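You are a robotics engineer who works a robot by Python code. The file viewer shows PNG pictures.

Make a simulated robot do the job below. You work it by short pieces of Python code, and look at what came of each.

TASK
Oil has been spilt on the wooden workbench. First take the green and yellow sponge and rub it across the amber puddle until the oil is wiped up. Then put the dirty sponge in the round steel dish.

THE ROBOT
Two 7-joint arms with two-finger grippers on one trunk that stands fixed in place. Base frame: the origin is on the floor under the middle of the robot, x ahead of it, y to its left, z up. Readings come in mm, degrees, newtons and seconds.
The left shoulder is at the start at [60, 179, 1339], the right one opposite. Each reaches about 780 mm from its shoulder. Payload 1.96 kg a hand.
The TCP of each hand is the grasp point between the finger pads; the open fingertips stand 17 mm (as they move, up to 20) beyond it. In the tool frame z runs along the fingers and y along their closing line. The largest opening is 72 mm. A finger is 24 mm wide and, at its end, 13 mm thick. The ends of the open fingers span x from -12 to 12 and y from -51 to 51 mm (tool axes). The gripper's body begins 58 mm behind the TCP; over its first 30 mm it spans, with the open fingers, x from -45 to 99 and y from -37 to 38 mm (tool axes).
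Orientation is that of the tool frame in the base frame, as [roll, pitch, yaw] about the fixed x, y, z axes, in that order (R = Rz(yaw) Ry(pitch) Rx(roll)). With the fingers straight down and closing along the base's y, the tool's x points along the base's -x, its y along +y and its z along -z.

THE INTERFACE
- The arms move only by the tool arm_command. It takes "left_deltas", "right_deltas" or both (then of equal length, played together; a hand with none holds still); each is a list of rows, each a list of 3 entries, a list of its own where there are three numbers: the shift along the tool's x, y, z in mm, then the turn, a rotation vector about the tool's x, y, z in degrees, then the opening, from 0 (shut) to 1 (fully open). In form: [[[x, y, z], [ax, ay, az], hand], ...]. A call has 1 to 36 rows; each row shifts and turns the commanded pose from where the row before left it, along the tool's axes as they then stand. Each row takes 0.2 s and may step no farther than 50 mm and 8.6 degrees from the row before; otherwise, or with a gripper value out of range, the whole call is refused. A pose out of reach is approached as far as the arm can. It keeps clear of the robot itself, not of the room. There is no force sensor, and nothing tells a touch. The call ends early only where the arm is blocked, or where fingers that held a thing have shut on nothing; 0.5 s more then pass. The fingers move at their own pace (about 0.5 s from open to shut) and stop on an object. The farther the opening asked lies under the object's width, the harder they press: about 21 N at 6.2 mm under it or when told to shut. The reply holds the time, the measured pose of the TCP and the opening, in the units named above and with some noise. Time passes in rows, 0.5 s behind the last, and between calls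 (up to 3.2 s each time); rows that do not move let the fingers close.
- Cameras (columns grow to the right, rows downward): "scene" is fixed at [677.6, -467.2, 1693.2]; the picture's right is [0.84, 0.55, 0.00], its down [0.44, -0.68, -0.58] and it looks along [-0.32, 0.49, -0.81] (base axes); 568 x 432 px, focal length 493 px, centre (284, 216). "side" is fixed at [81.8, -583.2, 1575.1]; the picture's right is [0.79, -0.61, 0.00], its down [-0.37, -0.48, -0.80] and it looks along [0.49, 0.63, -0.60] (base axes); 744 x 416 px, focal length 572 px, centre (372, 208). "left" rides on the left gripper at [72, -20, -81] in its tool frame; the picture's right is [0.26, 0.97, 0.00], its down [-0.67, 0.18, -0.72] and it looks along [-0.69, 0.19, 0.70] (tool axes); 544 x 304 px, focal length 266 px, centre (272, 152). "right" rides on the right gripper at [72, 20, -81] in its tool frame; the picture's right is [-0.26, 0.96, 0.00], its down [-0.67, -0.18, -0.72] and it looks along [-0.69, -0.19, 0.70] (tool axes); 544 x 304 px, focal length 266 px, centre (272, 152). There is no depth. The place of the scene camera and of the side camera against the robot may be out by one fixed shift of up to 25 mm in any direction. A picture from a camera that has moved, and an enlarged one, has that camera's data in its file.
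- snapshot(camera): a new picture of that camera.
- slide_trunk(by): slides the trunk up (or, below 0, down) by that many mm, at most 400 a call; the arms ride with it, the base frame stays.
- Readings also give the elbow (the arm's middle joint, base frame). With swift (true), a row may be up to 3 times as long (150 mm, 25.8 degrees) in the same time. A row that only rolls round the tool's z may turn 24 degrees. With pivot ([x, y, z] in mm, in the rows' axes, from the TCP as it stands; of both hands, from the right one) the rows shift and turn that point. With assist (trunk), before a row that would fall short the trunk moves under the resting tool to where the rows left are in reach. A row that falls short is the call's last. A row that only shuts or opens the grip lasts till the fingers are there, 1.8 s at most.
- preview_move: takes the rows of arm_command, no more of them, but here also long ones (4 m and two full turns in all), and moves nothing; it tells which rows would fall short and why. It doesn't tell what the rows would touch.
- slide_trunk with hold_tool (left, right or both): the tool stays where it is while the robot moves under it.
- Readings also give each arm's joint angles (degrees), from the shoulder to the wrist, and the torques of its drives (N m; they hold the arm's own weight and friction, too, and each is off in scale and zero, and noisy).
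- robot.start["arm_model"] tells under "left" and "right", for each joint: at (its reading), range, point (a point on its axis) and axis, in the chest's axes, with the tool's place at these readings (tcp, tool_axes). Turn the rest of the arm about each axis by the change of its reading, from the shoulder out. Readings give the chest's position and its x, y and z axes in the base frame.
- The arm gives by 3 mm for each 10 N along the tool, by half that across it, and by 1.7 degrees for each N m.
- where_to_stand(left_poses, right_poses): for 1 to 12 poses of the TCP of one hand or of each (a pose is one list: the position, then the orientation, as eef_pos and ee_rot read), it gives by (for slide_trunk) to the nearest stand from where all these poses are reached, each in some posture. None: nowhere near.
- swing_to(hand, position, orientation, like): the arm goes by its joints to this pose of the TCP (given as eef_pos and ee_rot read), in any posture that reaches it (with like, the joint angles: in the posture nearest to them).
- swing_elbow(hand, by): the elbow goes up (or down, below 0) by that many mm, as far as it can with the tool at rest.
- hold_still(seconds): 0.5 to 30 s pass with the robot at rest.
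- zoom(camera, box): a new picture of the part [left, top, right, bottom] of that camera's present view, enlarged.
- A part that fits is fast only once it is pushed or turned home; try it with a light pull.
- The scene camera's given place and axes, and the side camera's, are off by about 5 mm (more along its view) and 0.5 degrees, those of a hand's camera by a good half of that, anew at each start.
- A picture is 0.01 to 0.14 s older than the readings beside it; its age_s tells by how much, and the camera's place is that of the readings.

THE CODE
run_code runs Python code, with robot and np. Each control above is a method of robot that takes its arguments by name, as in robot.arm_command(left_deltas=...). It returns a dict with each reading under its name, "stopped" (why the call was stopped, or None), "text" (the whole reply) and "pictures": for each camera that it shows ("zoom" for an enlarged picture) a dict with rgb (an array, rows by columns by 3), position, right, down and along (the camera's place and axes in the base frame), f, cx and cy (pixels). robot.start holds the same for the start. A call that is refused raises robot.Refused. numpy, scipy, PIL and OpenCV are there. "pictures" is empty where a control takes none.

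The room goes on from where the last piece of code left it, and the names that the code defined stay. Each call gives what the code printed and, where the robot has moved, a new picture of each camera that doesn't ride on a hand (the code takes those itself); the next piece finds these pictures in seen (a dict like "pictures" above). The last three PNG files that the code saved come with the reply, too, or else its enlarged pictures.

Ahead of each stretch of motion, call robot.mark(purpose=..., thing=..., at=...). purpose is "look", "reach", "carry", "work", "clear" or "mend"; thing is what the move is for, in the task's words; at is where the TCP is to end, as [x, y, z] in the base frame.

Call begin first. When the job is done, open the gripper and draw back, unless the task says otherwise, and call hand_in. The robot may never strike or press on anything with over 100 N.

Request:
begin()

```text
The code runs in /workdir/runs/start0.
time: 0.0
left_eef_pos: [372.0, 152.7, 1226.7]
left_ee_rot: [180.0, -0.2, 180.0]
left_finger_gap: 71.9
left_joint angles: [-2.9, 5.5, 1.7, 127.9, -0.2, 46.6, 4.8]
left_joint torques: [-0.47, -6.92, 0.0, -4.12, 0.06, -0.05, -0.05]
left_elbow: [119.6, 174.5, 1604.1]
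right_eef_pos: [429.9, -178.6, 1248.7]
right_ee_rot: [-179.9, -0.1, -180.0]
right_finger_gap: 72.1
right_joint angles: [8.3, 13.3, 9.0, 112.9, -2.6, 54.0, 2.0]
right_joint torques: [0.78, -9.13, 0.94, -5.79, 0.03, 0.04, 0.15]
right_elbow: [153.8, -185.9, 1596.0]
trunk travel left (down, up): [-884.0, 106.0]
chest position: [1.6, 0.3, 1338.4]
chest axes: [[1.0, 0.0, -0.0014], [0.0, 1.0, 0.0001], [0.0014, -0.0001, 1.0]]
at 0 s; pictures: scene, side
```

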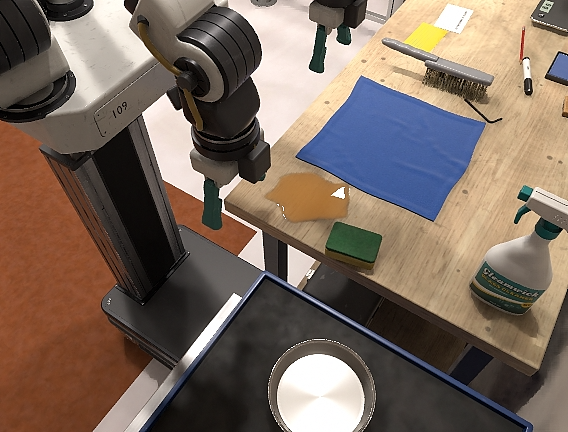

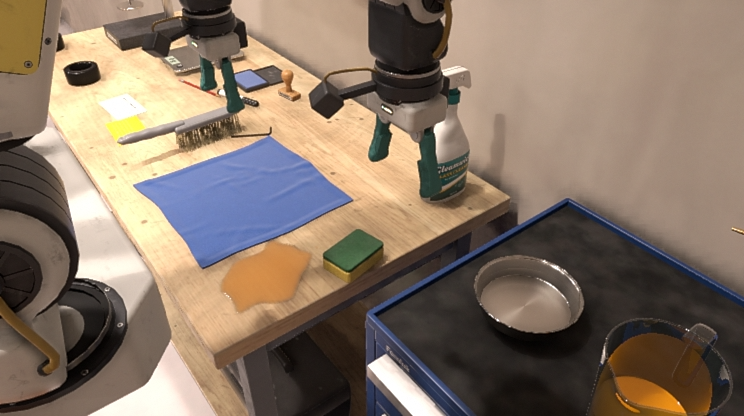

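```python
from PIL import Image
import json
print(robot.start.keys())
for k,p in robot.start['pictures'].items():
    print(k,{a:b for a,b in p.items() if a!='rgb'})
print(robot.start['arm_model'])
def save(p,name):
    Image.fromarray(np.asarray(p['rgb']).astype(np.uint8)).save(name)
Z={}
Z['s1']=robot.zoom(camera='scene',box=[250,150,410,290])['pictures']['zoom']
Z['d1']=robot.zoom(camera='side',box=[200,210,400,330])['pictures']['zoom']
Z['r']=robot.snapshot(camera='right')['pictures']['right']
for k,p in Z.items():
    print(k,p['rgb'].shape,{a:b for a,b in p.items() if a!='rgb'}); save(p,k+'.png')
```

```text
dict_keys(['stopped', 'text', 'time', 'left_eef_pos', 'left_ee_rot', 'left_finger_gap', 'left_joint angles', 'left_joint torques', 'left_elbow', 'right_eef_pos', 'right_ee_rot', 'right_finger_gap', 'right_joint angles', 'right_joint torques', 'right_elbow', 'trunk travel left (down, up)', 'chest position', 'chest axes', 'pictures', 'arm_model'])
scene {'position': array([ 677.6, -467.2, 1693.2]), 'right': array([0.8381, 0.5455, 0.    ]), 'down': array([ 0.4424, -0.6797, -0.585 ]), 'along': array([-0.3191,  0.4903, -0.811 ]), 'f': 493.2, 'cx': 284.0, 'cy': 216.0, 'age_s': 0.054}
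right {'position': array([ 359.2, -159.3, 1329.2]), 'right': array([ 0.2623,  0.965 , -0.0034]), 'down': array([ 0.6759, -0.1811,  0.7143]), 'along': array([ 0.6887, -0.1897, -0.6998]), 'f': 265.9, 'cx': 272.0, 'cy': 152.0, 'age_s': 0.032}
left {'position': array([ 300.3,  133.6, 1306.5]), 'right': array([-0.2627,  0.9649,  0.0014]), 'down': array([0.6749, 0.1827, 0.7149]), 'along': array([ 0.6895,  0.1888, -0.6993]), 'f': 265.9, 'cx': 272.0, 'cy': 152.0, 'age_s': 0.041}
side {'position': array([  81.8, -583.2, 1575.1]), 'right': array([ 0.793 , -0.6093,  0.    ]), 'down': array([-0.3678, -0.4787, -0.7972]), 'along': array([ 0.4857,  0.6322, -0.6037]), 'f': 571.5, 'cx': 372.0, 'cy': 208.0, 'age_s': 0.095}
{'left': {'at': [-2.92, 5.47, 1.72, 127.94, -0.23, 46.57, 4.79], 'range': [[-129.0, 129.0], [-18.0, 155.0], [-147.0, 147.0], [2.0, 147.0], [-164.0, 164.0], [-115.0, 55.0], [-172.0, 172.0]], 'point': [[58.2, 178.7, -99.5], [58.1, 178.7, 0.5], [65.7, 178.3, 81.1], [117.7, 174.6, 266.0], [214.0, 166.7, 222.4], [368.3, 153.8, 76.3], [368.4, 153.7, 6.3]], 'axis': [[-0.0014, 0.0001, 1.0], [0.051, 0.9987, 0.0], [-0.0938, 0.0048, -0.9956], [0.0808, 0.9967, -0.0028], [-0.725, 0.0607, 0.6861], [0.0835, 0.9965, 0.0001], [-0.0019, 0.0001, 1.0]], 'slides': [False, False, False, False, False, False, False], 'tcp': [368.7, 153.7, -111.7], 'tool_axes': [[-1.0, 0.0001, -0.0019], [0.0001, 1.0, -0.0001], [0.0019, -0.0001, -1.0]]}, 'right': {'at': [8.27, 13.28, 8.98, 112.89, -2.6, 53.99, 2.01], 'range': [[-129.0, 129.0], [-18.0, 155.0], [-147.0, 147.0], [2.0, 147.0], [-164.0, 164.0], [-115.0, 55.0], [-172.0, 172.0]], 'point': [[58.2, -178.4, -99.5], [58.1, -178.4, 0.5], [76.4, -181.1, 79.3], [152.7, -186.8, 255.5], [254.1, -184.8, 224.7], [426.4, -178.9, 99.9], [426.6, -179.0, 29.9]], 'axis':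 [[0.0014, -0.0001, -1.0], [0.1438, 0.9896, 0.0001], [0.2259, -0.0329, 0.9736], [-0.0084, 0.9993, 0.0358], [0.8095, 0.0278, -0.5865], [-0.0349, 0.9994, -0.0009], [0.0019, -0.0009, -1.0]], 'slides': [False, False, False, False, False, False, False], 'tcp': [426.8, -179.1, -88.1], 'tool_axes': [[-1.0, 0.0001, -0.0019], [0.0001, 1.0, -0.0009], [0.0019, -0.0009, -1.0]]}}
s1 (432, 568, 3) {'position': array([ 677.6, -467.2, 1693.2]), 'right': array([0.8381, 0.5455, 0.    ]), 'down': array([ 0.4424, -0.6797, -0.585 ]), 'along': array([-0.3191,  0.4903, -0.811 ]), 'f': 1522.0, 'cx': 142.1, 'cy': 203.7, 'age_s': 0.054}
d1 (416, 744, 3) {'position': array([  81.8, -583.2, 1575.1]), 'right': array([ 0.793 , -0.6093,  0.    ]), 'down': array([-0.3678, -0.4787, -0.7972]), 'along': array([ 0.4857,  0.6322, -0.6037]), 'f': 1981.1, 'cx': 621.6, 'cy': -6.9, 'age_s': 0.095}
r (304, 544, 3) {'position': array([ 359.2, -159.3, 1329.2]), 'right': array([ 0.2623,  0.965 , -0.0034]), 'down': array([ 0.6759, -0.1811,  0.7143]), 'along': array([ 0.6887, -0.1897, -0.6998]), 'f': 265.9, 'cx': 272.0, 'cy': 152.0, 'age_s': 0.032}
at 0 s; pictures: s1.png, d1.png, r.png
```

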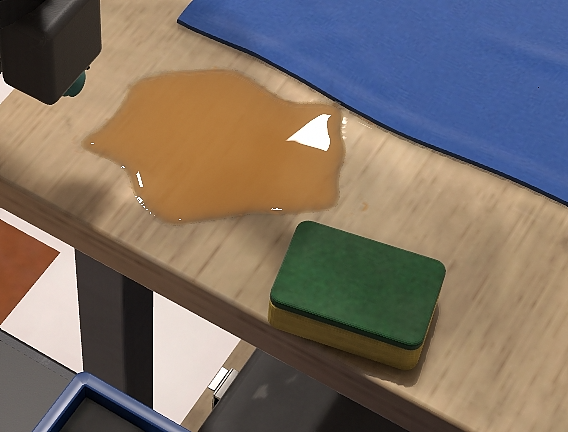

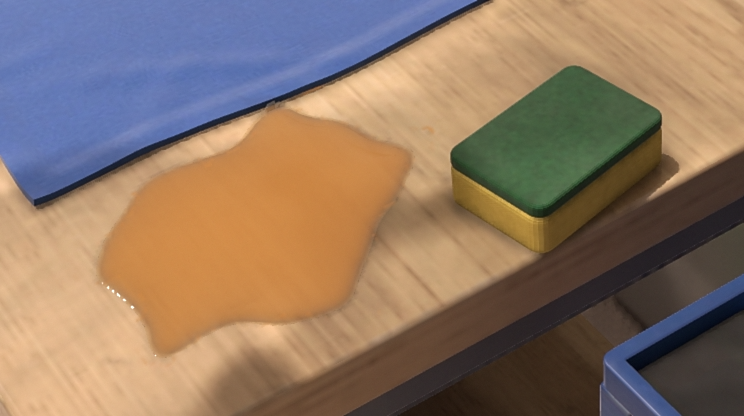

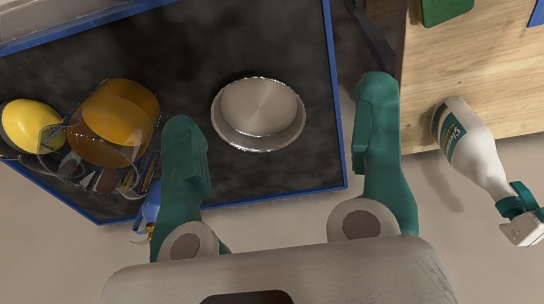

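```python
Z['l']=robot.snapshot(camera='left')['pictures']['left']
Z['lz']=robot.zoom(camera='left',box=[0,0,200,112])['pictures']['zoom']
Z['rz']=robot.zoom(camera='right',box=[370,0,544,98])['pictures']['zoom']
for k in ['l','lz','rz']:
    p=Z[k]
    print(k,p['rgb'].shape,{a:b for a,b in p.items() if a!='rgb'}); 
    Image.fromarray(p['rgb']).resize((1088,608),Image.LANCZOS).save(k+'.png')
def ray(p,u,v):
    d=p['along']+p['right']*(u-p['cx'])/p['f']+p['down']*(v-p['cy'])/p['f']
    return np.array(p['position'],float),d/np.linalg.norm(d)
def tri(*obs):
    A=np.zeros((3,3));b=np.zeros(3);R=[]
    for p,u,v in obs:
        o,d=ray(p,u,v);M=np.eye(3)-np.outer(d,d);A+=M;b+=M@o;R.append((o,M))
    x=np.linalg.solve(A,b)
    return x.round(1),[round(float(np.linalg.norm(M@(x-o))),1) for o,M in R]
def onz(p,u,v,z):
    o,d=ray(p,u,v);return o+d*(z-o[2])/d[2]
def proj(p,x):
    d=np.array(x,float)-p['position'];w=d@p['along']
    return np.stack([p['cx']+p['f']*(d@p['right'])/w,p['cy']+p['f']*(d@p['down'])/w],-1)
s1,d1=Z['s1'],Z['d1']
print('cloth corner',tri((s1,178,21),(d1,35,205)))
print('drop',tri((s1,364,207),(d1,428,130)))
print('puddle tip',tri((s1,84,145),(d1,162,356)))
print('sponge corners')
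for a,b in [((300,218),(447,156)),((449,262),(574,62)),((420,346),(666,114)),((267,296),(541,215))]:
    print(tri((s1,*a),(d1,*b)))
```

```text
l (304, 544, 3) {'position': array([ 300.3,  133.6, 1306.5]), 'right': array([-0.2627,  0.9649,  0.0014]), 'down': array([0.6749, 0.1827, 0.7149]), 'along': array([ 0.6895,  0.1888, -0.6993]), 'f': 265.9, 'cx': 272.0, 'cy': 152.0, 'age_s': 0.041}
lz (304, 544, 3) {'position': array([ 300.3,  133.6, 1306.5]), 'right': array([-0.2627,  0.9649,  0.0014]), 'down': array([0.6749, 0.1827, 0.7149]), 'along': array([ 0.6895,  0.1888, -0.6993]), 'f': 721.8, 'cx': 738.3, 'cy': 412.6, 'age_s': 0.041}
rz (304, 544, 3) {'position': array([ 359.2, -159.3, 1329.2]), 'right': array([ 0.2623,  0.965 , -0.0034]), 'down': array([ 0.6759, -0.1811,  0.7143]), 'along': array([ 0.6887, -0.1897, -0.6998]), 'f': 824.9, 'cx': -299.8, 'cy': 471.5, 'age_s': 0.032}
cloth corner (array([292.9, 171.7, 888.2]), [2.9, 2.9])
drop (array([481.7, 101. , 886.5]), [3.2, 3.2])
puddle tip (array([298.1,  45. , 884.1]), [3.1, 3.1])
sponge corners
(array([460.2,  48.5, 918.1]), [2.3, 2.3])
(array([553.1,  68.8, 919. ]), [2.1, 2.1])
(array([565.2,   6.3, 919.1]), [2.5, 2.5])
(array([472.4, -13.4, 918.4]), [1.6, 1.6])
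at 0 s; pictures: l.png, lz.png, rz.png
```

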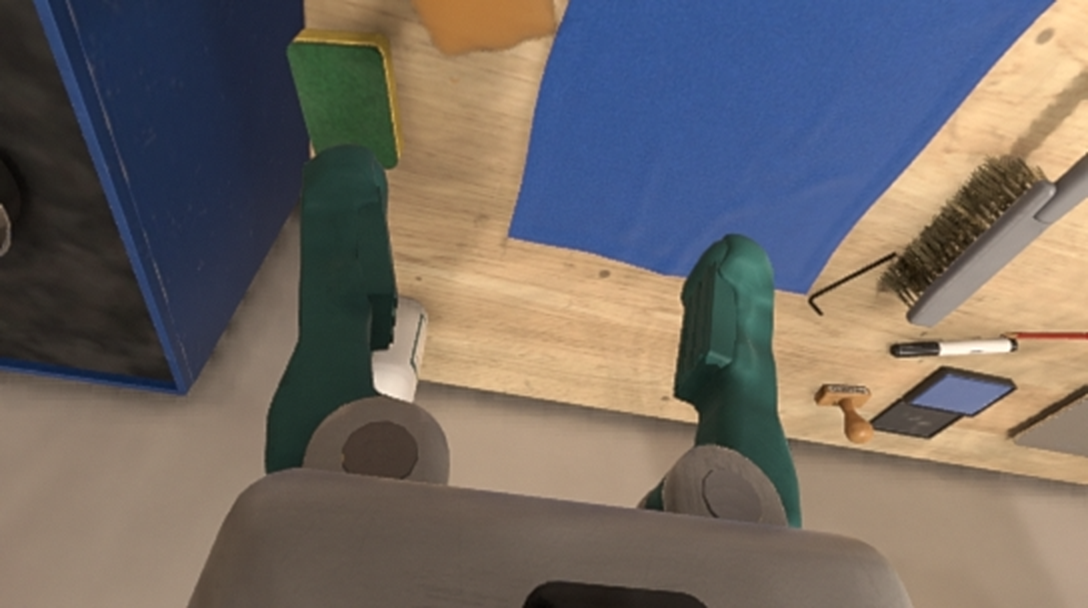

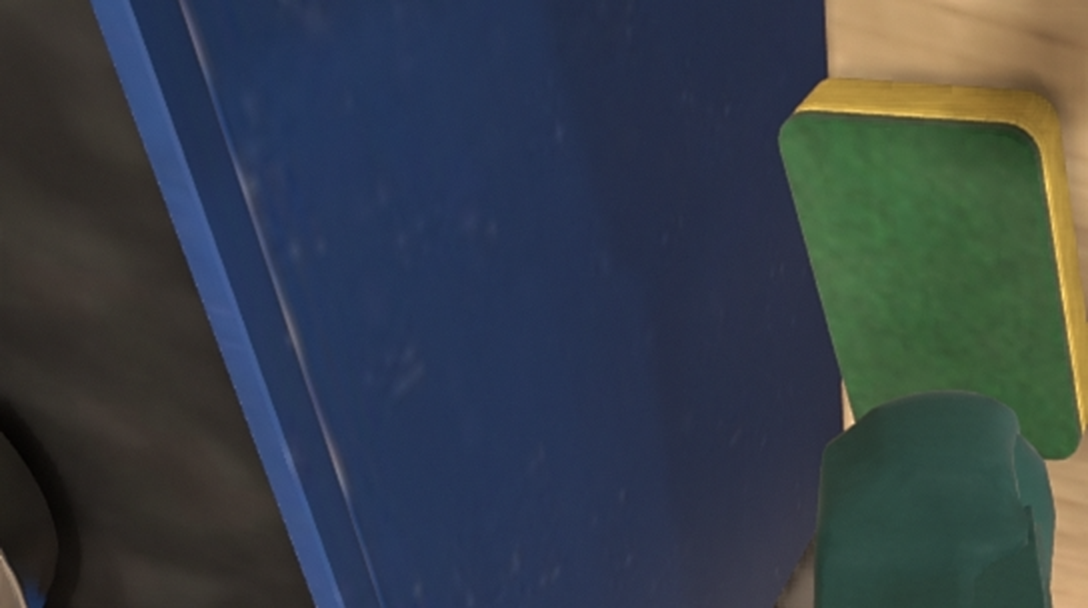

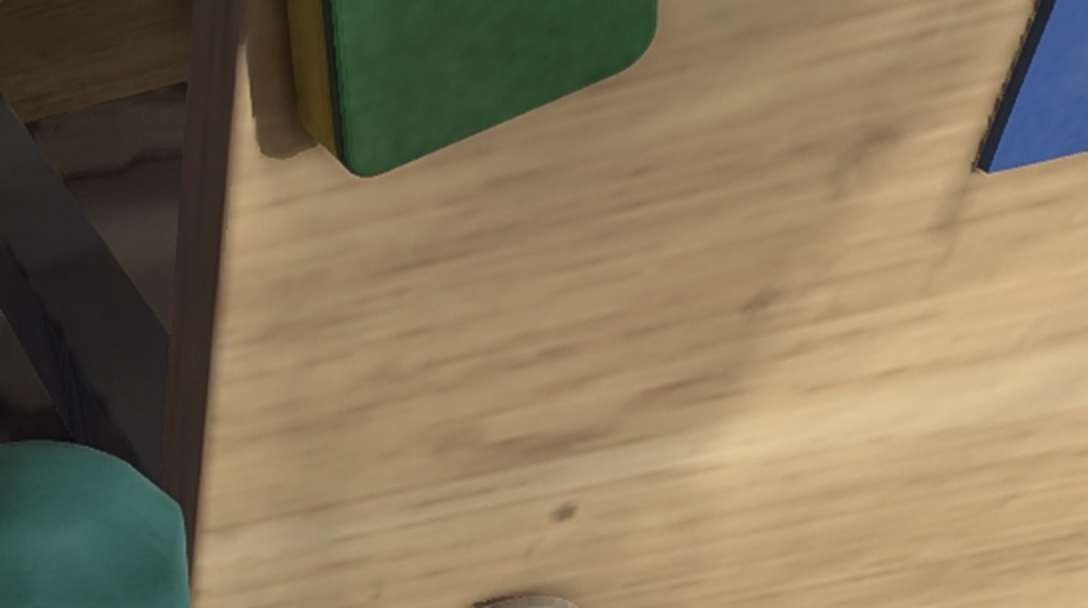

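```python
Z['lz2']=robot.zoom(camera='left',box=[130,0,400,152])['pictures']['zoom']
Z['s2']=robot.zoom(camera='scene',box=[320,170,500,307])['pictures']['zoom']
Z['d2']=robot.zoom(camera='side',box=[290,170,500,288])['pictures']['zoom']
for k in ['lz2','s2','d2']:
    p=Z[k];h,w=p['rgb'].shape[:2]
    Image.fromarray(p['rgb']).resize((2*w,2*h),Image.LANCZOS).save(k+'.png')
```

```text
at 0 s; pictures: lz2.png, s2.png, d2.png
```

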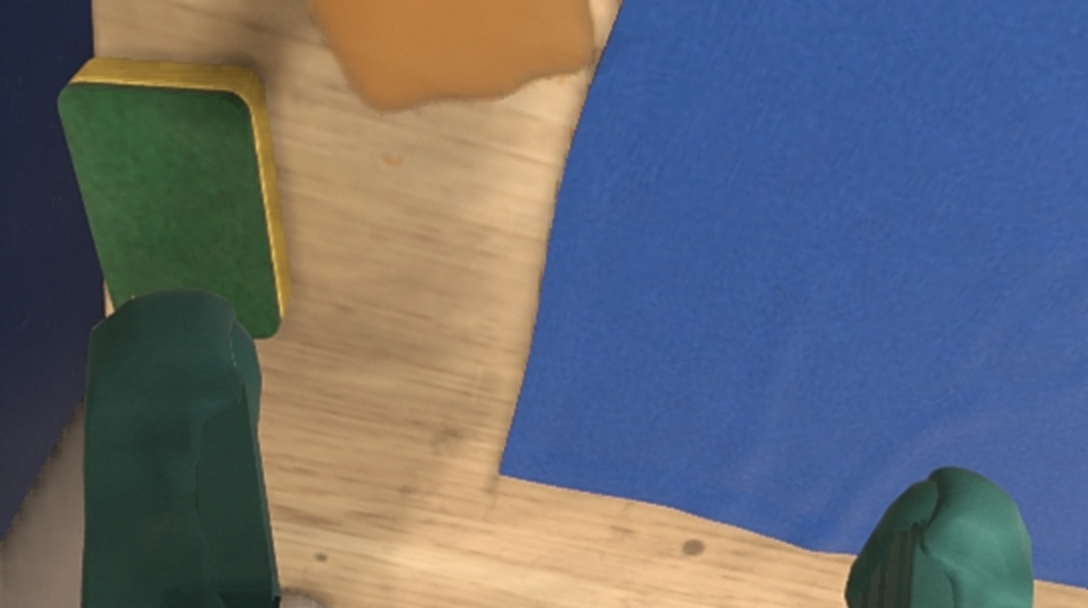

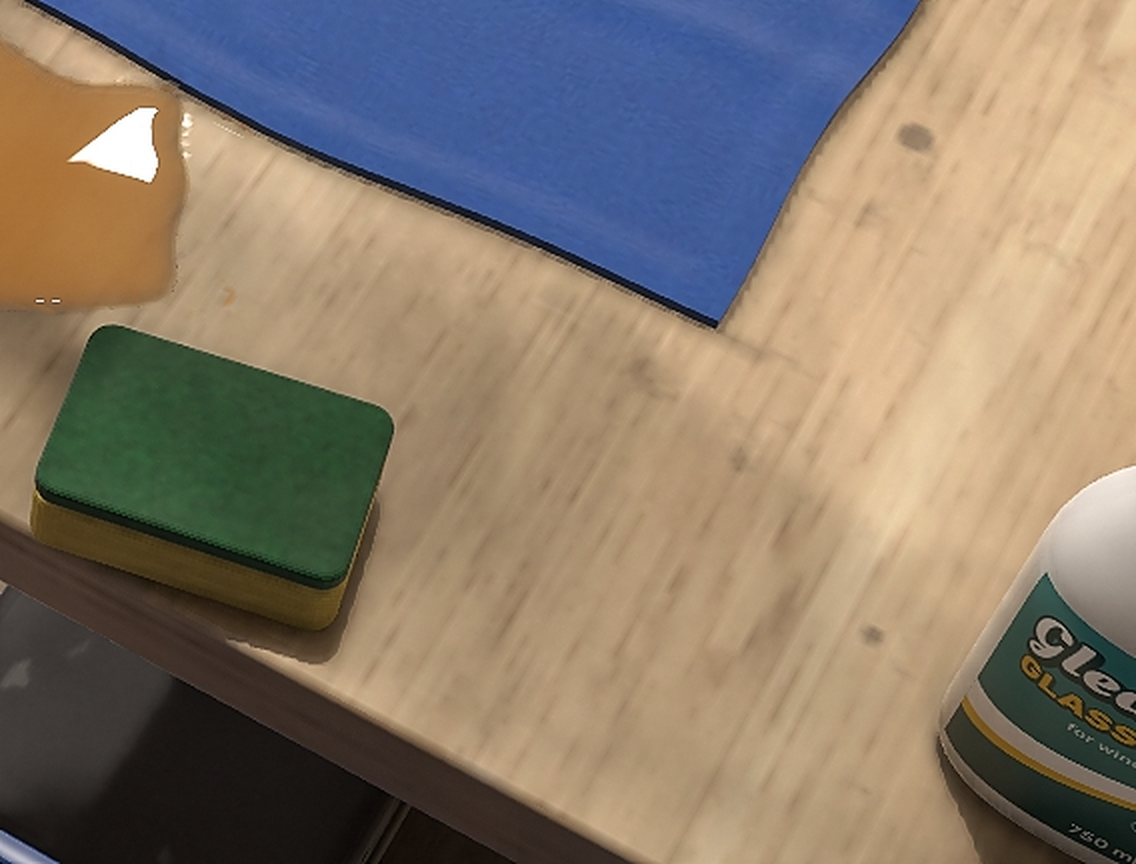

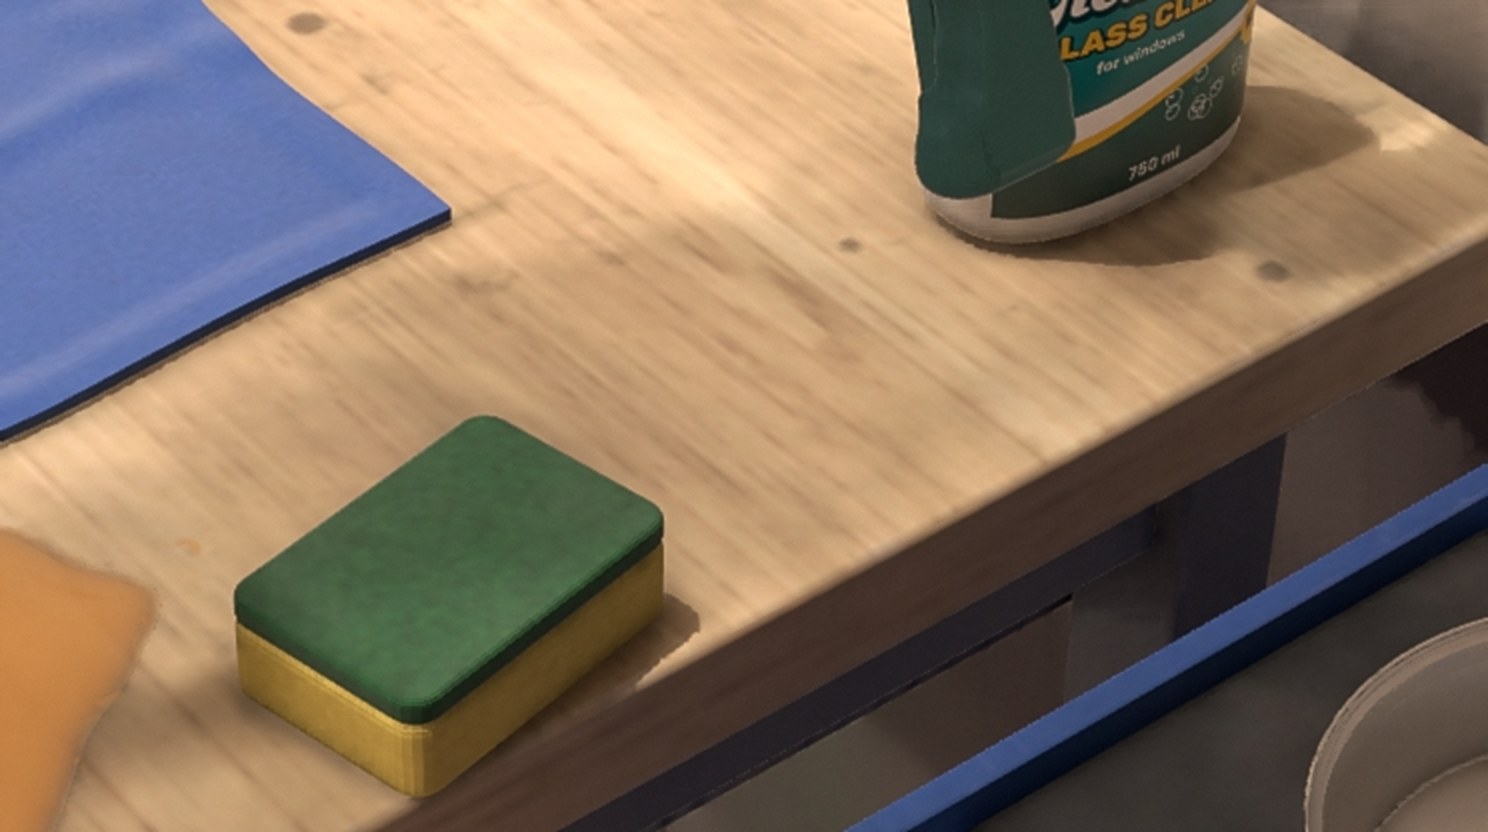

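```python
def o2(k,u,v): return (Z[k],u/2,v/2)
pts={'knot':dict(l=o2('lz2',321,557),r=o2('rz',564,513),s=o2('s2',873,634),d=o2('d2',850,245)),
'cloth':dict(l=o2('lz2',499,474),r=o2('rz',987,172),s=o2('s2',718,322),d=o2('d2',451,210)),
'knot2':dict(l=o2('lz2',693,547),s=o2('s2',915,137),d=o2('d2',307,23)),
'drop':dict(l=o2('lz2',392,160),s=o2('s2',229,296),d=o2('d2',189,545))}
for k,v in pts.items():
    f=tri(v['s'],v['d'])
    print(k,'fixed',f,'hand',tri(v['l'],v['r']) if 'r' in v else None, 'l on z', [onz(*v['l'],z).round(1) for z in (870,885,900)])
Z['s3']=robot.zoom(camera='scene',box=[245,320,395,432])['pictures']['zoom']
Z['d3']=robot.zoom(camera='side',box=[440,245,620,346])['pictures']['zoom']
Z['r3']=robot.zoom(camera='right',box=[170,65,350,166])['pictures']['zoom']
for k in ['s3','d3','r3']:
    p=Z[k];h,w=p['rgb'].shape[:2]
    Image.fromarray(p['rgb']).resize((2*w,2*h),Image.LANCZOS).save(k+'.png')
```

```text
knot fixed (array([700.9,  94.7, 888.3]), [2.6, 2.6]) hand (array([704.4, 106.5, 892. ]), [1.5, 1.5]) l on z [array([728. , 105.3, 870. ]), array([713.3, 106.2, 885. ]), array([698.6, 107.2, 900. ])]
cloth fixed (array([617.8, 172.7, 892.1]), [2.8, 2.8]) hand (array([621.5, 184.8, 896.9]), [1.5, 1.5]) l on z [array([644.5, 188.7, 870. ]), array([632.7, 186.8, 885. ]), array([620.8, 184.9, 900. ])]
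knot2 fixed (array([642.4, 281.5, 888.5]), [2.9, 2.9]) hand None l on z [array([666.5, 303.5, 870. ]), array([653.9, 297.7, 885. ]), array([641.3, 291.8, 900. ])]
drop fixed (array([482.1, 101.4, 886.6]), [3.0, 3.0]) hand None l on z [array([496.5, 111.2, 870. ]), array([489.7, 111.9, 885. ]), array([483. , 112.7, 900. ])]
at 0 s; pictures: s3.png, d3.png, r3.png
```

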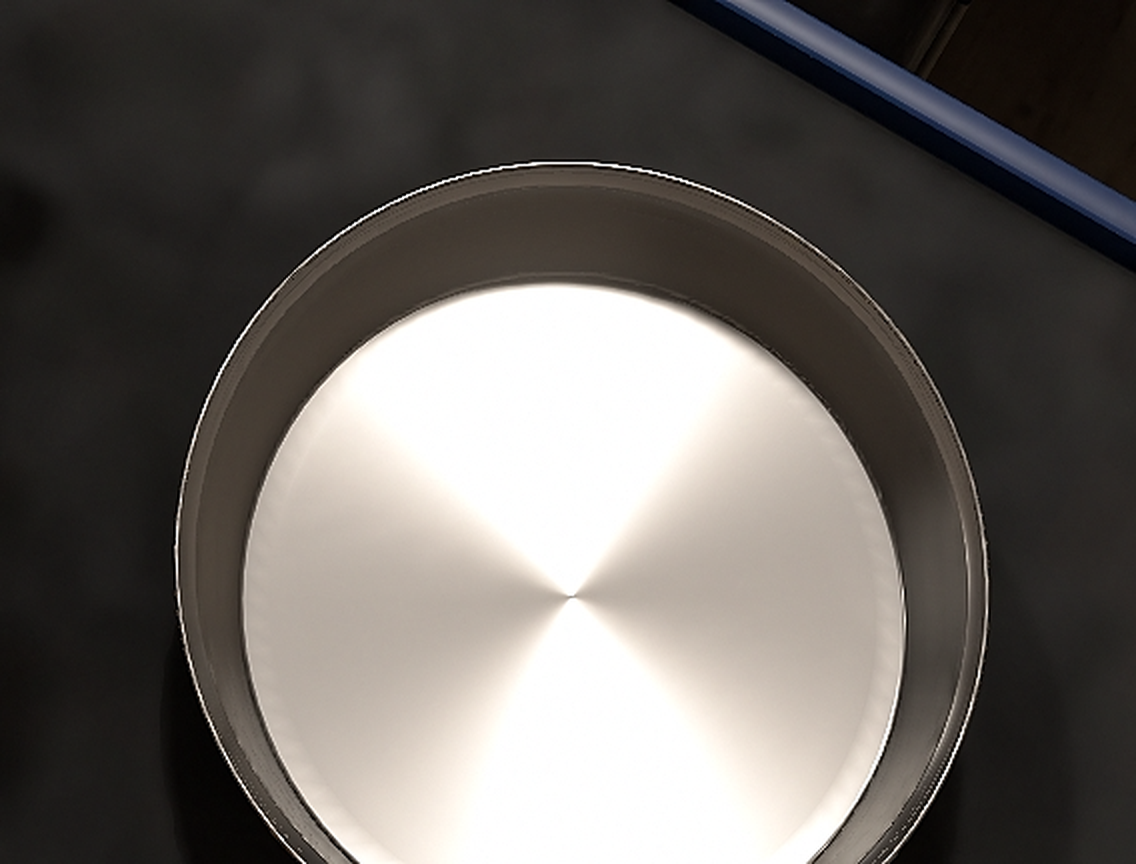

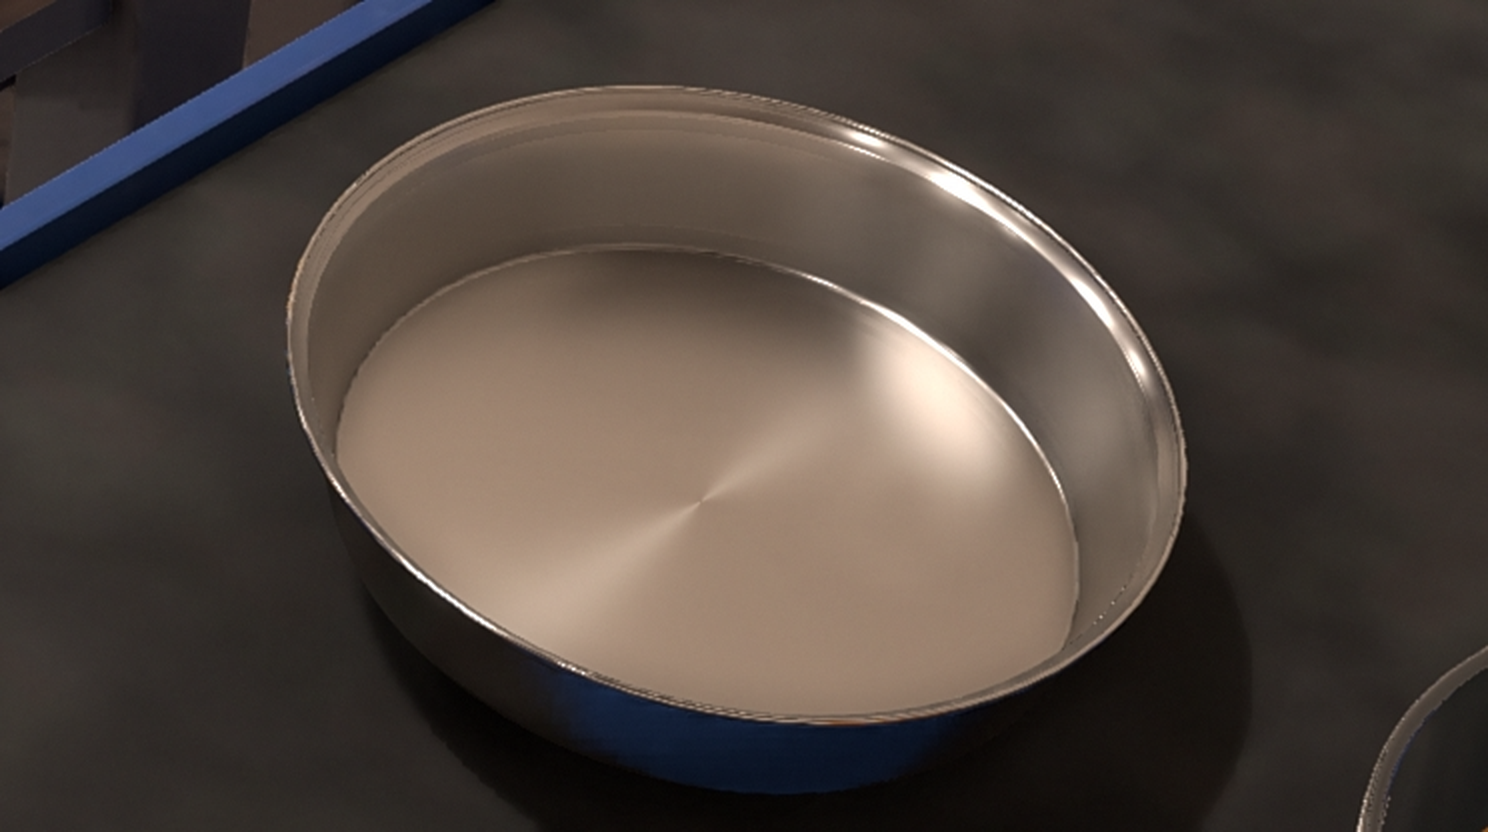

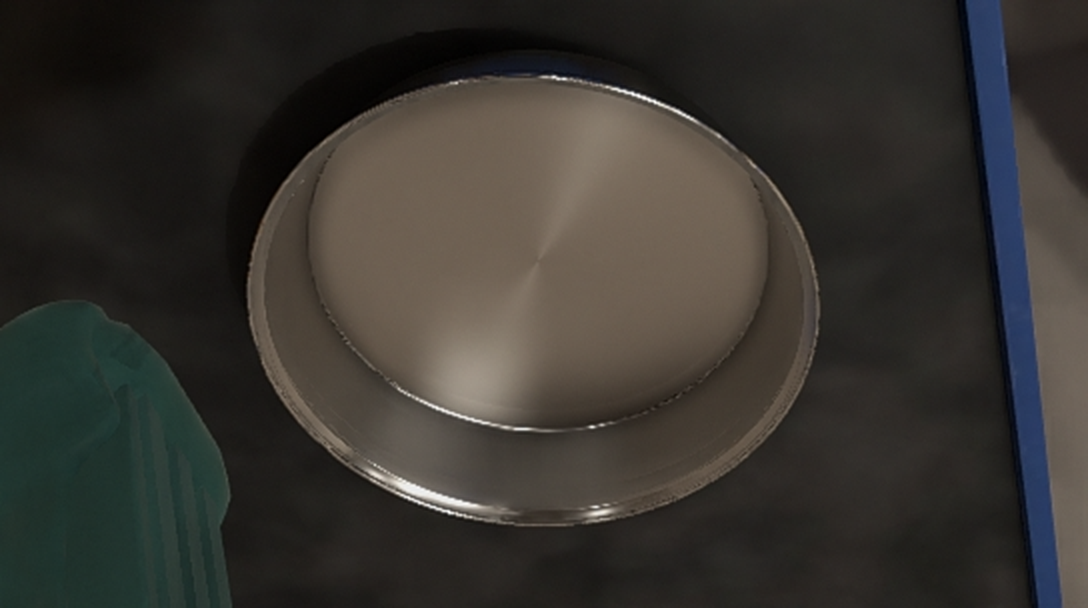

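```python
from scipy.optimize import least_squares
from scipy.spatial.transform import Rotation as Rot
import cv2
OBS={ # name: list of (cam, pic, u, v)
'knot':[('l',)+o2('lz2',321,557),('r',)+o2('rz',564,513),('s',)+o2('s2',873,634),('d',)+o2('d2',850,245)],
'cloth':[('l',)+o2('lz2',499,474),('r',)+o2('rz',987,172),('s',)+o2('s2',718,322),('d',)+o2('d2',451,210)],
'knot2':[('l',)+o2('lz2',693,547),('s',)+o2('s2',915,137),('d',)+o2('d2',307,23)],
'drop':[('l',)+o2('lz2',392,160),('s',)+o2('s2',229,296),('d',)+o2('d2',189,545)],
'dish':[('r',)+o2('r3',539,260),('s',)+o2('s3',572,596),('d',)+o2('d3',701,501)],
'cloth2':[('s',s1,178,21),('d',d1,35,203)],
'ptip':[('s',s1,84,145),('d',d1,162,356)],
}
ONTAB=['knot','knot2','drop','ptip']
def corr(p,c,x):
    i='sdlr'.index(c);t=x[3+6*i:6+6*i];r=x[6+6*i:9+6*i]
    A=np.stack([p['right'],p['down'],p['along']],1)
    A2=A@Rot.from_rotvec(np.radians(r)).as_matrix()
    q=dict(p);q['position']=p['position']+A@t+(x[:3] if c in 'sd' else 0)
    q['right'],q['down'],q['along']=A2.T
    return q
def BA():
    names=list(OBS)
    x0=np.concatenate([np.zeros(27),[890]]+[tri(*[o[1:] for o in OBS[n]])[0] for n in names])
    def res(x):
        r=[x[:3]/12]
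        for i in range(4):
            s=1 if i<2 else .55
            r+= [x[3+6*i:6+6*i]/(np.array([3,3,5])*s),x[6+6*i:9+6*i]/(.33*s)]
        for j,n in enumerate(names):
            P=x[28+3*j:31+3*j]
            for c,p,u,v in OBS[n]:
                q=corr(p,c,x);o,d=ray(q,u,v)
                e=(P-o)-d*((P-o)@d)
                r.append(e/(0.6 if n!='ptip' else 1.5))
            if n in ONTAB:r.append([(P[2]-x[27])/.5])
        return np.concatenate(r)
    s=least_squares(res,x0);C=np.linalg.inv(s.jac.T@s.jac);sd=np.sqrt(np.diag(C))
    print('cost',s.cost,'shift',s.x[:3].round(1),'table',s.x[27].round(1),sd[27].round(1));print(s.x[3:27].reshape(4,6).round(2))
    for j,n in enumerate(names):print(n,s.x[28+3*j:31+3*j].round(1),sd[28+3*j:31+3*j].round(1))
    return s.x
X=BA();ZT=X[27]
def top(p,z,x0=240,x1=660,y0=-60,y1=240,s=3,grid=True):
    xs=np.arange(x0,x1,1/s);ys=np.arange(y1,y0,-1/s)
    G=np.stack(list(np.meshgrid(xs,ys))+[np.full((len(ys),len(xs)),z)],-1)
    uv=(proj(p,G)-.5).astype(np.float32)
    im=cv2.remap(p['rgb'],uv[...,0],uv[...,1],cv2.INTER_CUBIC)
    if grid:
        ov=im.copy()
        for x in range(int(np.ceil(x0/20)*20),x1,20):
            cv2.line(ov,(int((x-x0)*s),0),(int((x-x0)*s),im.shape[0]),(255,255,255) if x%100 else (255,0,0),1)
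        for y in range(int(np.ceil(y0/20)*20),y1,20):
            cv2.line(ov,(0,int((y1-y)*s)),(im.shape[1],int((y1-y)*s)),(255,255,255) if y%100 else (255,0,0),1)
        im=cv2.addWeighted(im,.7,ov,.3,0)
        for x in range(int(np.ceil(x0/20)*20),x1,20):cv2.putText(im,str(x),(int((x-x0)*s)-12,12),0,.4,(255,255,0),1)
        for y in range(int(np.ceil(y0/20)*20),y1,20):cv2.putText(im,str(y),(0,int((y1-y)*s)+4),0,.4,(255,255,0),1)
    return im
Z['sA']=robot.zoom(camera='scene',box=[220,125,440,292])['pictures']['zoom']
Z['dA']=robot.zoom(camera='side',box=[140,195,440,365])['pictures']['zoom']
Image.fromarray(top(corr(Z['sA'],'s',X),ZT)).save('t1.png')
Image.fromarray(top(corr(Z['dA'],'d',X),ZT)).save('t2.png')
ims=[top(corr(Z[k],c,X),ZT+31,450,590,-20,100,4) for k,c in [('s2','s'),('d2','d'),('lz','l'),('rz','r')]]
Image.fromarray(np.vstack([np.hstack(ims[:2]),np.hstack(ims[2:])])).save('t3.png')
```

```text
cost 2.8115531797574587 shift [ 5.5 10.4  4.4] table 891.8 4.2
[[ 0.3  -1.34 -0.57  0.21 -0.05  0.09]
 [ 0.69  0.47  1.39 -0.09 -0.06  0.03]
 [ 0.17 -0.72  0.75  0.07 -0.01  0.03]
 [-0.2   0.66 -0.6  -0.08  0.01  0.04]]
knot [704.7 106.7 891.8] [3.7 2.1 4.2]
cloth [621.8 185.  896.2] [3.2 2.4 4.2]
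knot2 [646.5 294.3 891.8] [3.4 3.1 4.3]
drop [485.7 112.6 891.8] [2.4 2.  4.2]
dish [ 612.5 -252.1  964.4] [3.  2.4 3.6]
cloth2 [297.  182.8 894.9] [2.1 2.9 4.6]
ptip [301.9  55.  891.7] [2.3 2.4 4.3]
at 0 s; pictures: t1.png, t2.png, t3.png
```

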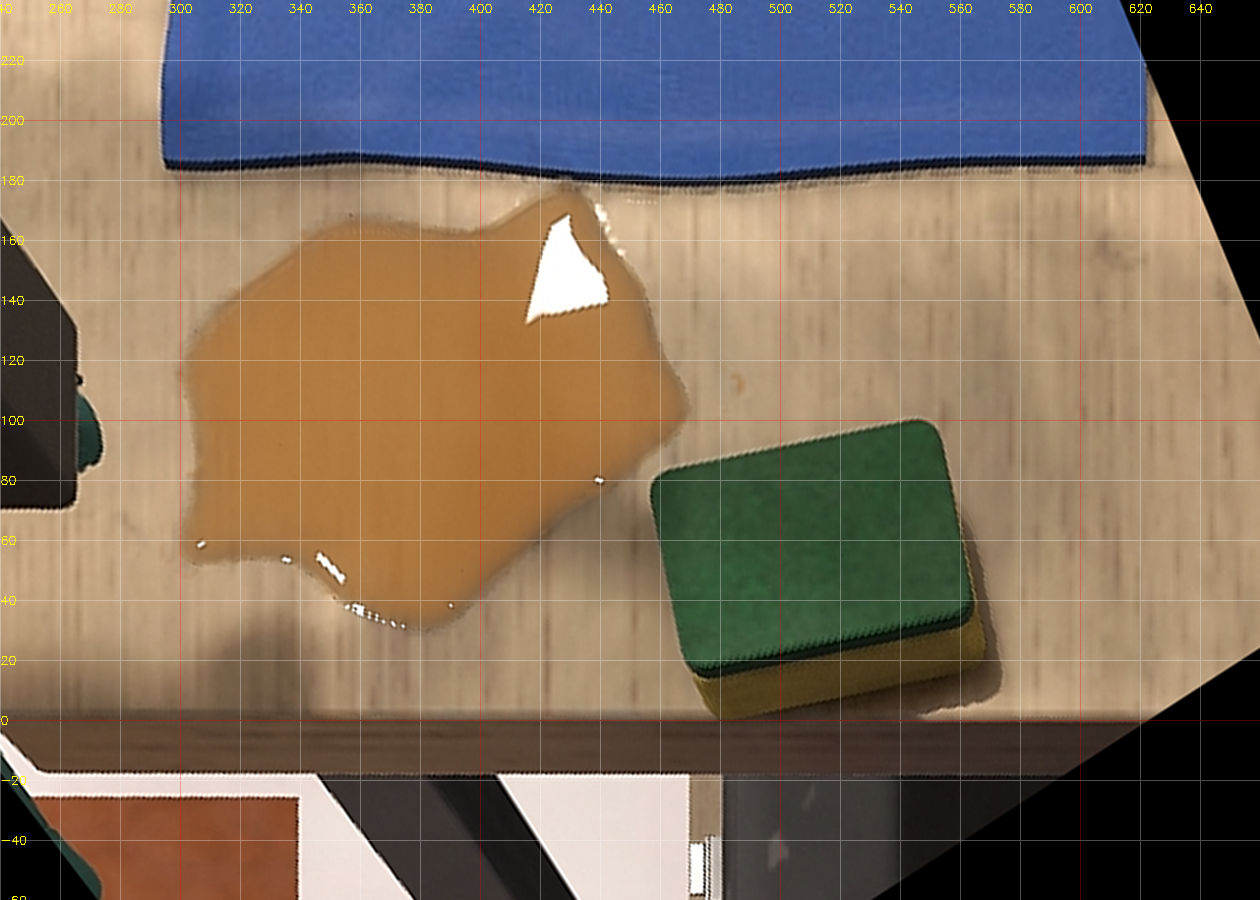

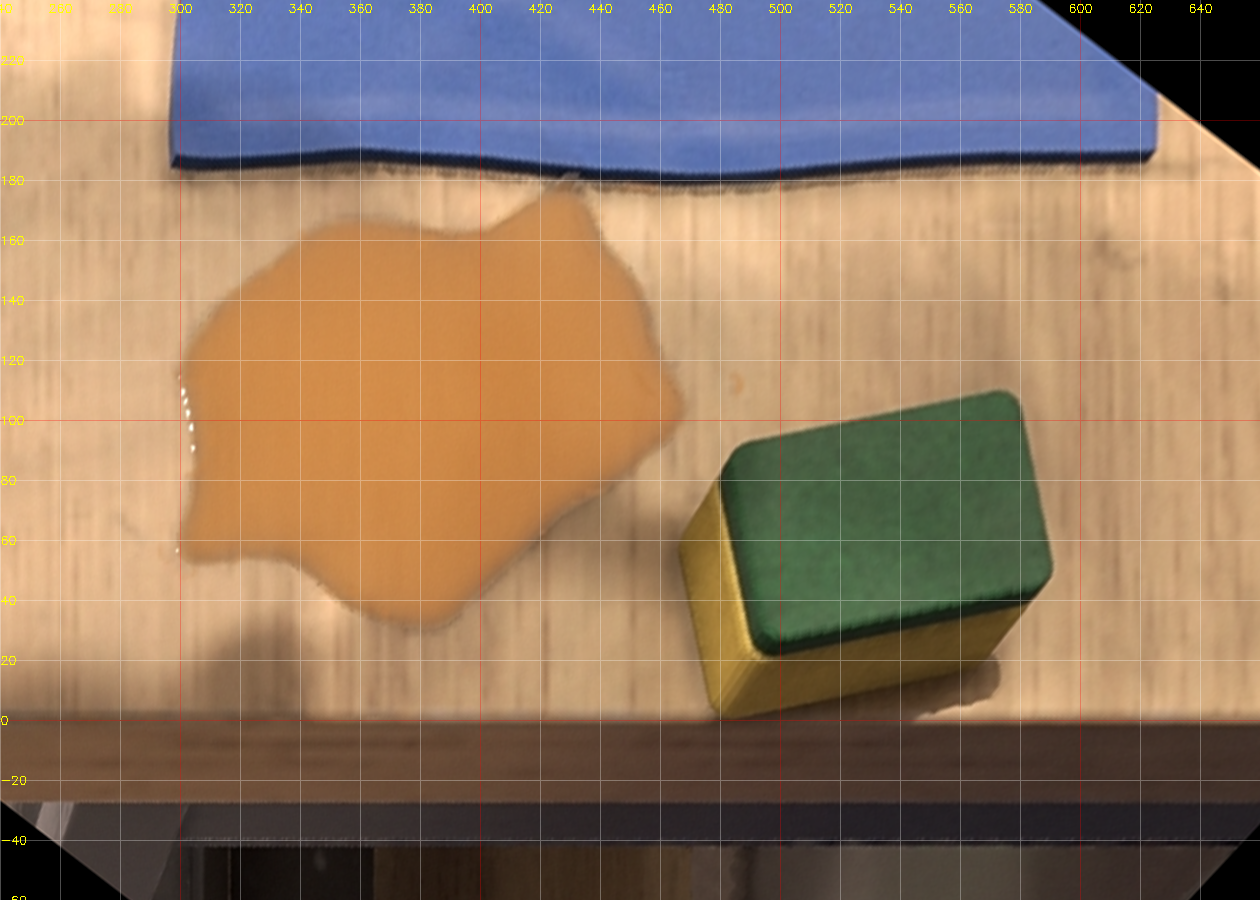

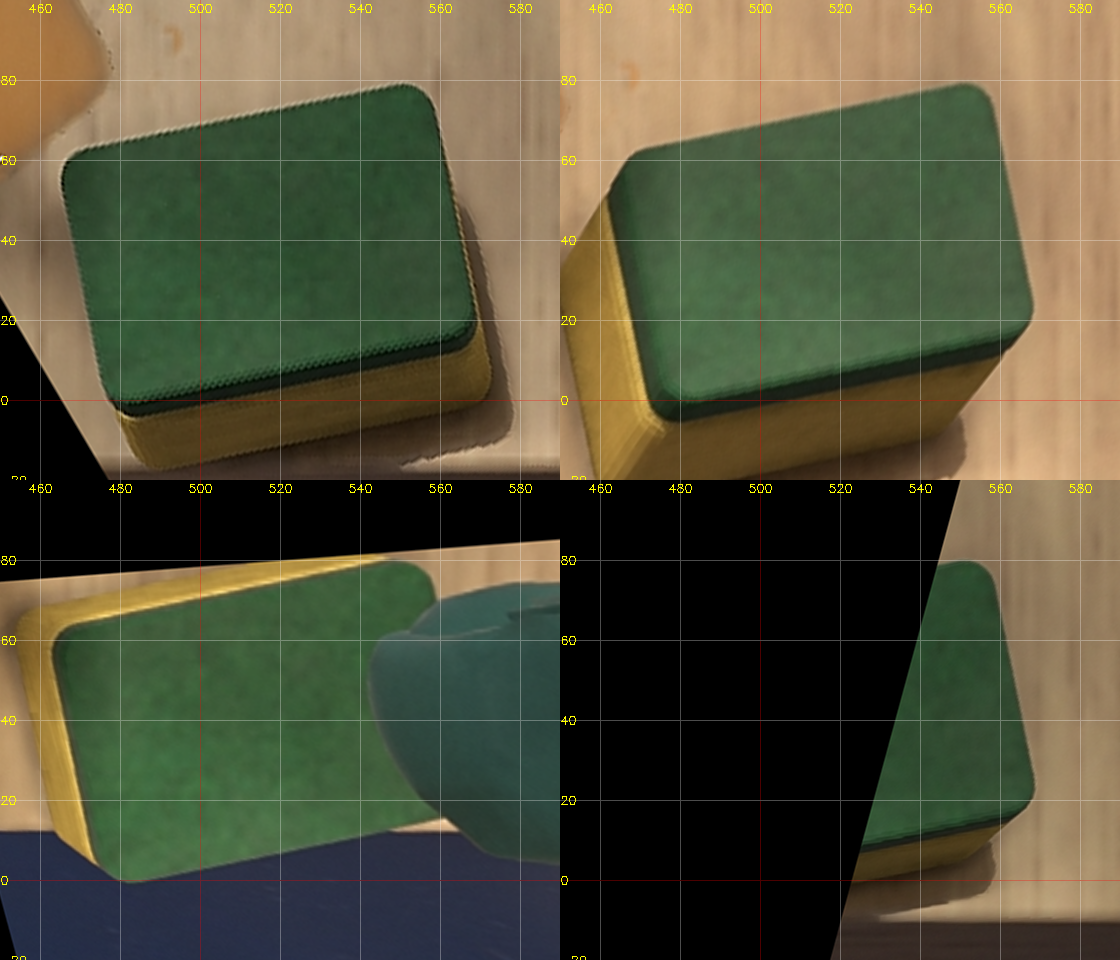

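```python
def Rtool(yaw,tilt=0):
    # fingers down, tilted ahead by tilt, turned by yaw
    return Rot.from_euler('z',yaw,degrees=True)*Rot.from_euler('y',-tilt,degrees=True)*Rot.from_matrix(np.diag([-1,1,-1.]))
def pose(p,yaw,tilt): return [float(a) for a in list(p)+list(Rtool(yaw,tilt).as_euler('xyz',degrees=True))]
print(Rtool(0,15).as_matrix().round(2))
for tilt in (0,10,15,20):
    P=[pose([516,40,915],11.7,tilt),pose([516,40,1000],11.7,tilt),pose([470,148,915],0,tilt),pose([320,148,915],0,tilt),pose([320,50,915],0,tilt),pose([612,-252,1060],0,tilt),pose([612,-252,988],0,tilt)]
    print(tilt,robot.where_to_stand(right_poses=P)['text'])
AM=robot.start['arm_model']
def fk(q,hand='right',chest=np.array([1.6,.3,1338.4])):
    m=AM[hand];R=np.eye(3);t=np.zeros(3);pts=[]
    for i in range(7):
        p=np.array(m['point'][i]);a=np.array(m['axis'][i]);a/=np.linalg.norm(a)
        pts.append(R@p+t+chest)
        Ri=Rot.from_rotvec(a*np.radians(q[i]-m['at'][i])).as_matrix()
        t=t+R@(p-Ri@p);R=R@Ri
    return R@np.array(m['tcp'])+t+chest,R@np.array(m['tool_axes']).T,np.array(pts)
def ik(p,R,q0,hand='right',dz=0):
    lo,hi=np.array(AM[hand]['range']).T;ch=np.array([1.6,.3,1338.4+dz])
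    def f(q):
        a,b,_=fk(q,hand,ch)
        return np.concatenate([a-p,5*np.degrees(Rot.from_matrix(b@R.as_matrix().T).as_rotvec()),.02*(q-q0)])
    s=least_squares(f,np.clip(q0,lo+.1,hi-.1),bounds=(lo,hi));return s.x.round(0),np.linalg.norm(s.fun[:6]).round(1)
q0=np.array(AM['right']['at'])
for tilt in (0,15,20):
  for dz in (0,-60):
    print('tilt',tilt,'dz',dz)
    for p,y in [([516,40,1000],11.7),([516,40,915],11.7),([470,148,915],0),([320,148,915],0),([320,50,915],0),([612,-252,1060],0),([612,-252,988],0)]:
        q,e=ik(np.array(p),Rtool(y,tilt),q0,dz=dz);print(p,q,e,(fk(q)[2][3]+[0,0,dz]).round())
```

```text
[[-0.97  0.    0.26]
 [ 0.    1.    0.  ]
 [-0.26  0.   -0.97]]
0 by: None
10 by: 0.0
15 by: 0.0
20 by: 0.0
tilt 0 dz 0
[516, 40, 1000] [-22.  71.   6.  66.  -8.  43.  18.] 0.0 [ 305.  -75. 1395.]
[516, 40, 915] [-23.  88.   5.  50.  -7.  42.  17.] 0.0 [ 308.  -69. 1314.]
[470, 148, 915] [-37.  94.   4.  37.  -5.  49.  40.] 0.1 [ 271.  -16. 1286.]
[320, 148, 915] [-53.  74.  -2.  84.   6.  22.  47.] 0.0 [ 223.   36. 1380.]
[320, 50, 915] [-43.  68.  -2. 103.  12.   9.  30.] 0.0 [2.530e+02 1.000e+00 1.408e+03]
[612, -252, 1060] [ 8. 72.  0. 52. -0. 55. -8.] 9.1 [ 324. -215. 1390.]
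[612, -252, 988] [ 8. 86.  0. 38. -0. 55. -8.] 6.0 [ 329. -216. 1324.]
tilt 0 dz -60
[516, 40, 1000] [-21.  62.   7.  72.  -8.  47.  18.] 0.0 [ 296.  -83. 1376.]
[516, 40, 915] [-22.  76.   5.  62.  -8.  42.  18.] 0.0 [ 309.  -74. 1311.]
[470, 148, 915] [-37.  80.   4.  53.  -5.  47.  41.] 0.0 [ 275.  -13. 1292.]
[320, 148, 915] [-53.  63.  -1.  93.   3.  25.  49.] 0.0 [ 214.   26. 1371.]
[320, 50, 915] [-43.  56.  -2. 111.   9.  13.  34.] 0.0 [ 238.  -13. 1401.]
[612, -252, 1060] [ 8. 61.  0. 61. -0. 55. -8.] 19.0 [ 310. -213. 1380.]
[612, -252, 988] [ 8. 74.  0. 50. -0. 55. -8.] 7.8 [ 326. -216. 1321.]
tilt 15 dz 0
[516, 40, 1000] [-29.  64.  -3.  82.  -6.  19.  22.] 0.0 [ 286.  -55. 1427.]
[516, 40, 915] [-30.  80.  -4.  70.  -3.  16.  21.] 0.0 [ 296.  -44. 1352.]
[470, 148, 915] [-47.  86.  -9.  58.  -4.  26.  51.] 0.0 [ 249.   17. 1324.]
[320, 148, 915] [-73.  75. -18.  91.  19.  10.  50.] 0.0 [ 149.   76. 1377.]
[320, 50, 915] [-56.  69.  -8. 110.  33.  -8.  20.] 0.0 [ 211.   38. 1404.]
[612, -252, 1060] [12. 63.  6. 70. -6. 32. -6.] 0.0 [ 311. -228. 1431.]
[612, -252, 988] [12. 75.  6. 62. -6. 28. -6.] 0.0 [ 324. -231. 1376.]
tilt 15 dz -60
[516, 40, 1000] [-27.  54.  -1.  88.  -9.  24.  23.] 0.0 [ 272.  -70. 1410.]
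[516, 40, 915] [-29.  69.  -3.  79.  -5.  17.  21.] 0.0 [ 292.  -52. 1344.]
[470, 148, 915] [-48.  74.  -9.  69.  -5.  27.  50.] 0.0 [ 244.   18. 1321.]
[320, 148, 915] [-74.  63. -18. 100.  14.  12.  53.] 0.0 [ 140.   64. 1372.]
[320, 50, 915] [-60.  57. -12. 118.  29.  -3.  25.] 0.0 [ 188.   30. 1398.]
[612, -252, 1060] [13. 55.  7. 73. -5. 37. -6.] 0.0 [ 295. -228. 1406.]
[612, -252, 988] [12. 65.  6. 69. -6. 31. -6.] 0.0 [ 314. -229. 1362.]
tilt 20 dz 0
[516, 40, 1000] [-33.  64.  -7.  87.  -1.  11.  20.] 0.0 [ 278.  -41. 1427.]
[516, 40, 915] [-33.  80.  -7.  74.   2.   8.  19.] 0.0 [ 290.  -34. 1352.]
[470, 148, 915] [-53.  86. -16.  62.  -0.  21.  54.] 0.0 [ 231.   33. 1325.]
[320, 148, 915] [-80.  77. -23.  93.  24.   7.  51.] 0.0 [ 120.   86. 1369.]
[320, 50, 915] [-56.  69.  -6. 111.  42. -16.  12.] 0.0 [ 210.   39. 1404.]
[612, -252, 1060] [13. 61.  7. 75. -6. 24. -6.] 0.0 [ 307. -231. 1440.]
[612, -252, 988] [13. 73.  7. 68. -7. 20. -6.] 0.0 [ 322. -234. 1385.]
tilt 20 dz -60
[516, 40, 1000] [-32.  53.  -5.  92.  -6.  16.  23.] 0.0 [ 261.  -55. 1414.]
[516, 40, 915] [-33.  68.  -7.  84.   0.  10.  20.] 0.0 [ 283.  -38. 1349.]
[470, 148, 915] [-54.  74. -16.  73.  -1.  21.  52.] 0.0 [ 225.   34. 1322.]
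[320, 148, 915] [-81.  65. -24. 101.  19.   9.  53.] 0.0 [ 114.   75. 1364.]
[320, 50, 915] [-63.  57. -13. 120.  39. -10.  17.] 0.0 [ 178.   36. 1398.]
[612, -252, 1060] [14. 53.  8. 79. -5. 29. -6.] 0.0 [ 290. -231. 1414.]
[612, -252, 988] [13. 63.  7. 74. -6. 23. -6.] 0.0 [ 310. -232. 1371.]
at 0 s; pictures: scene, side
```

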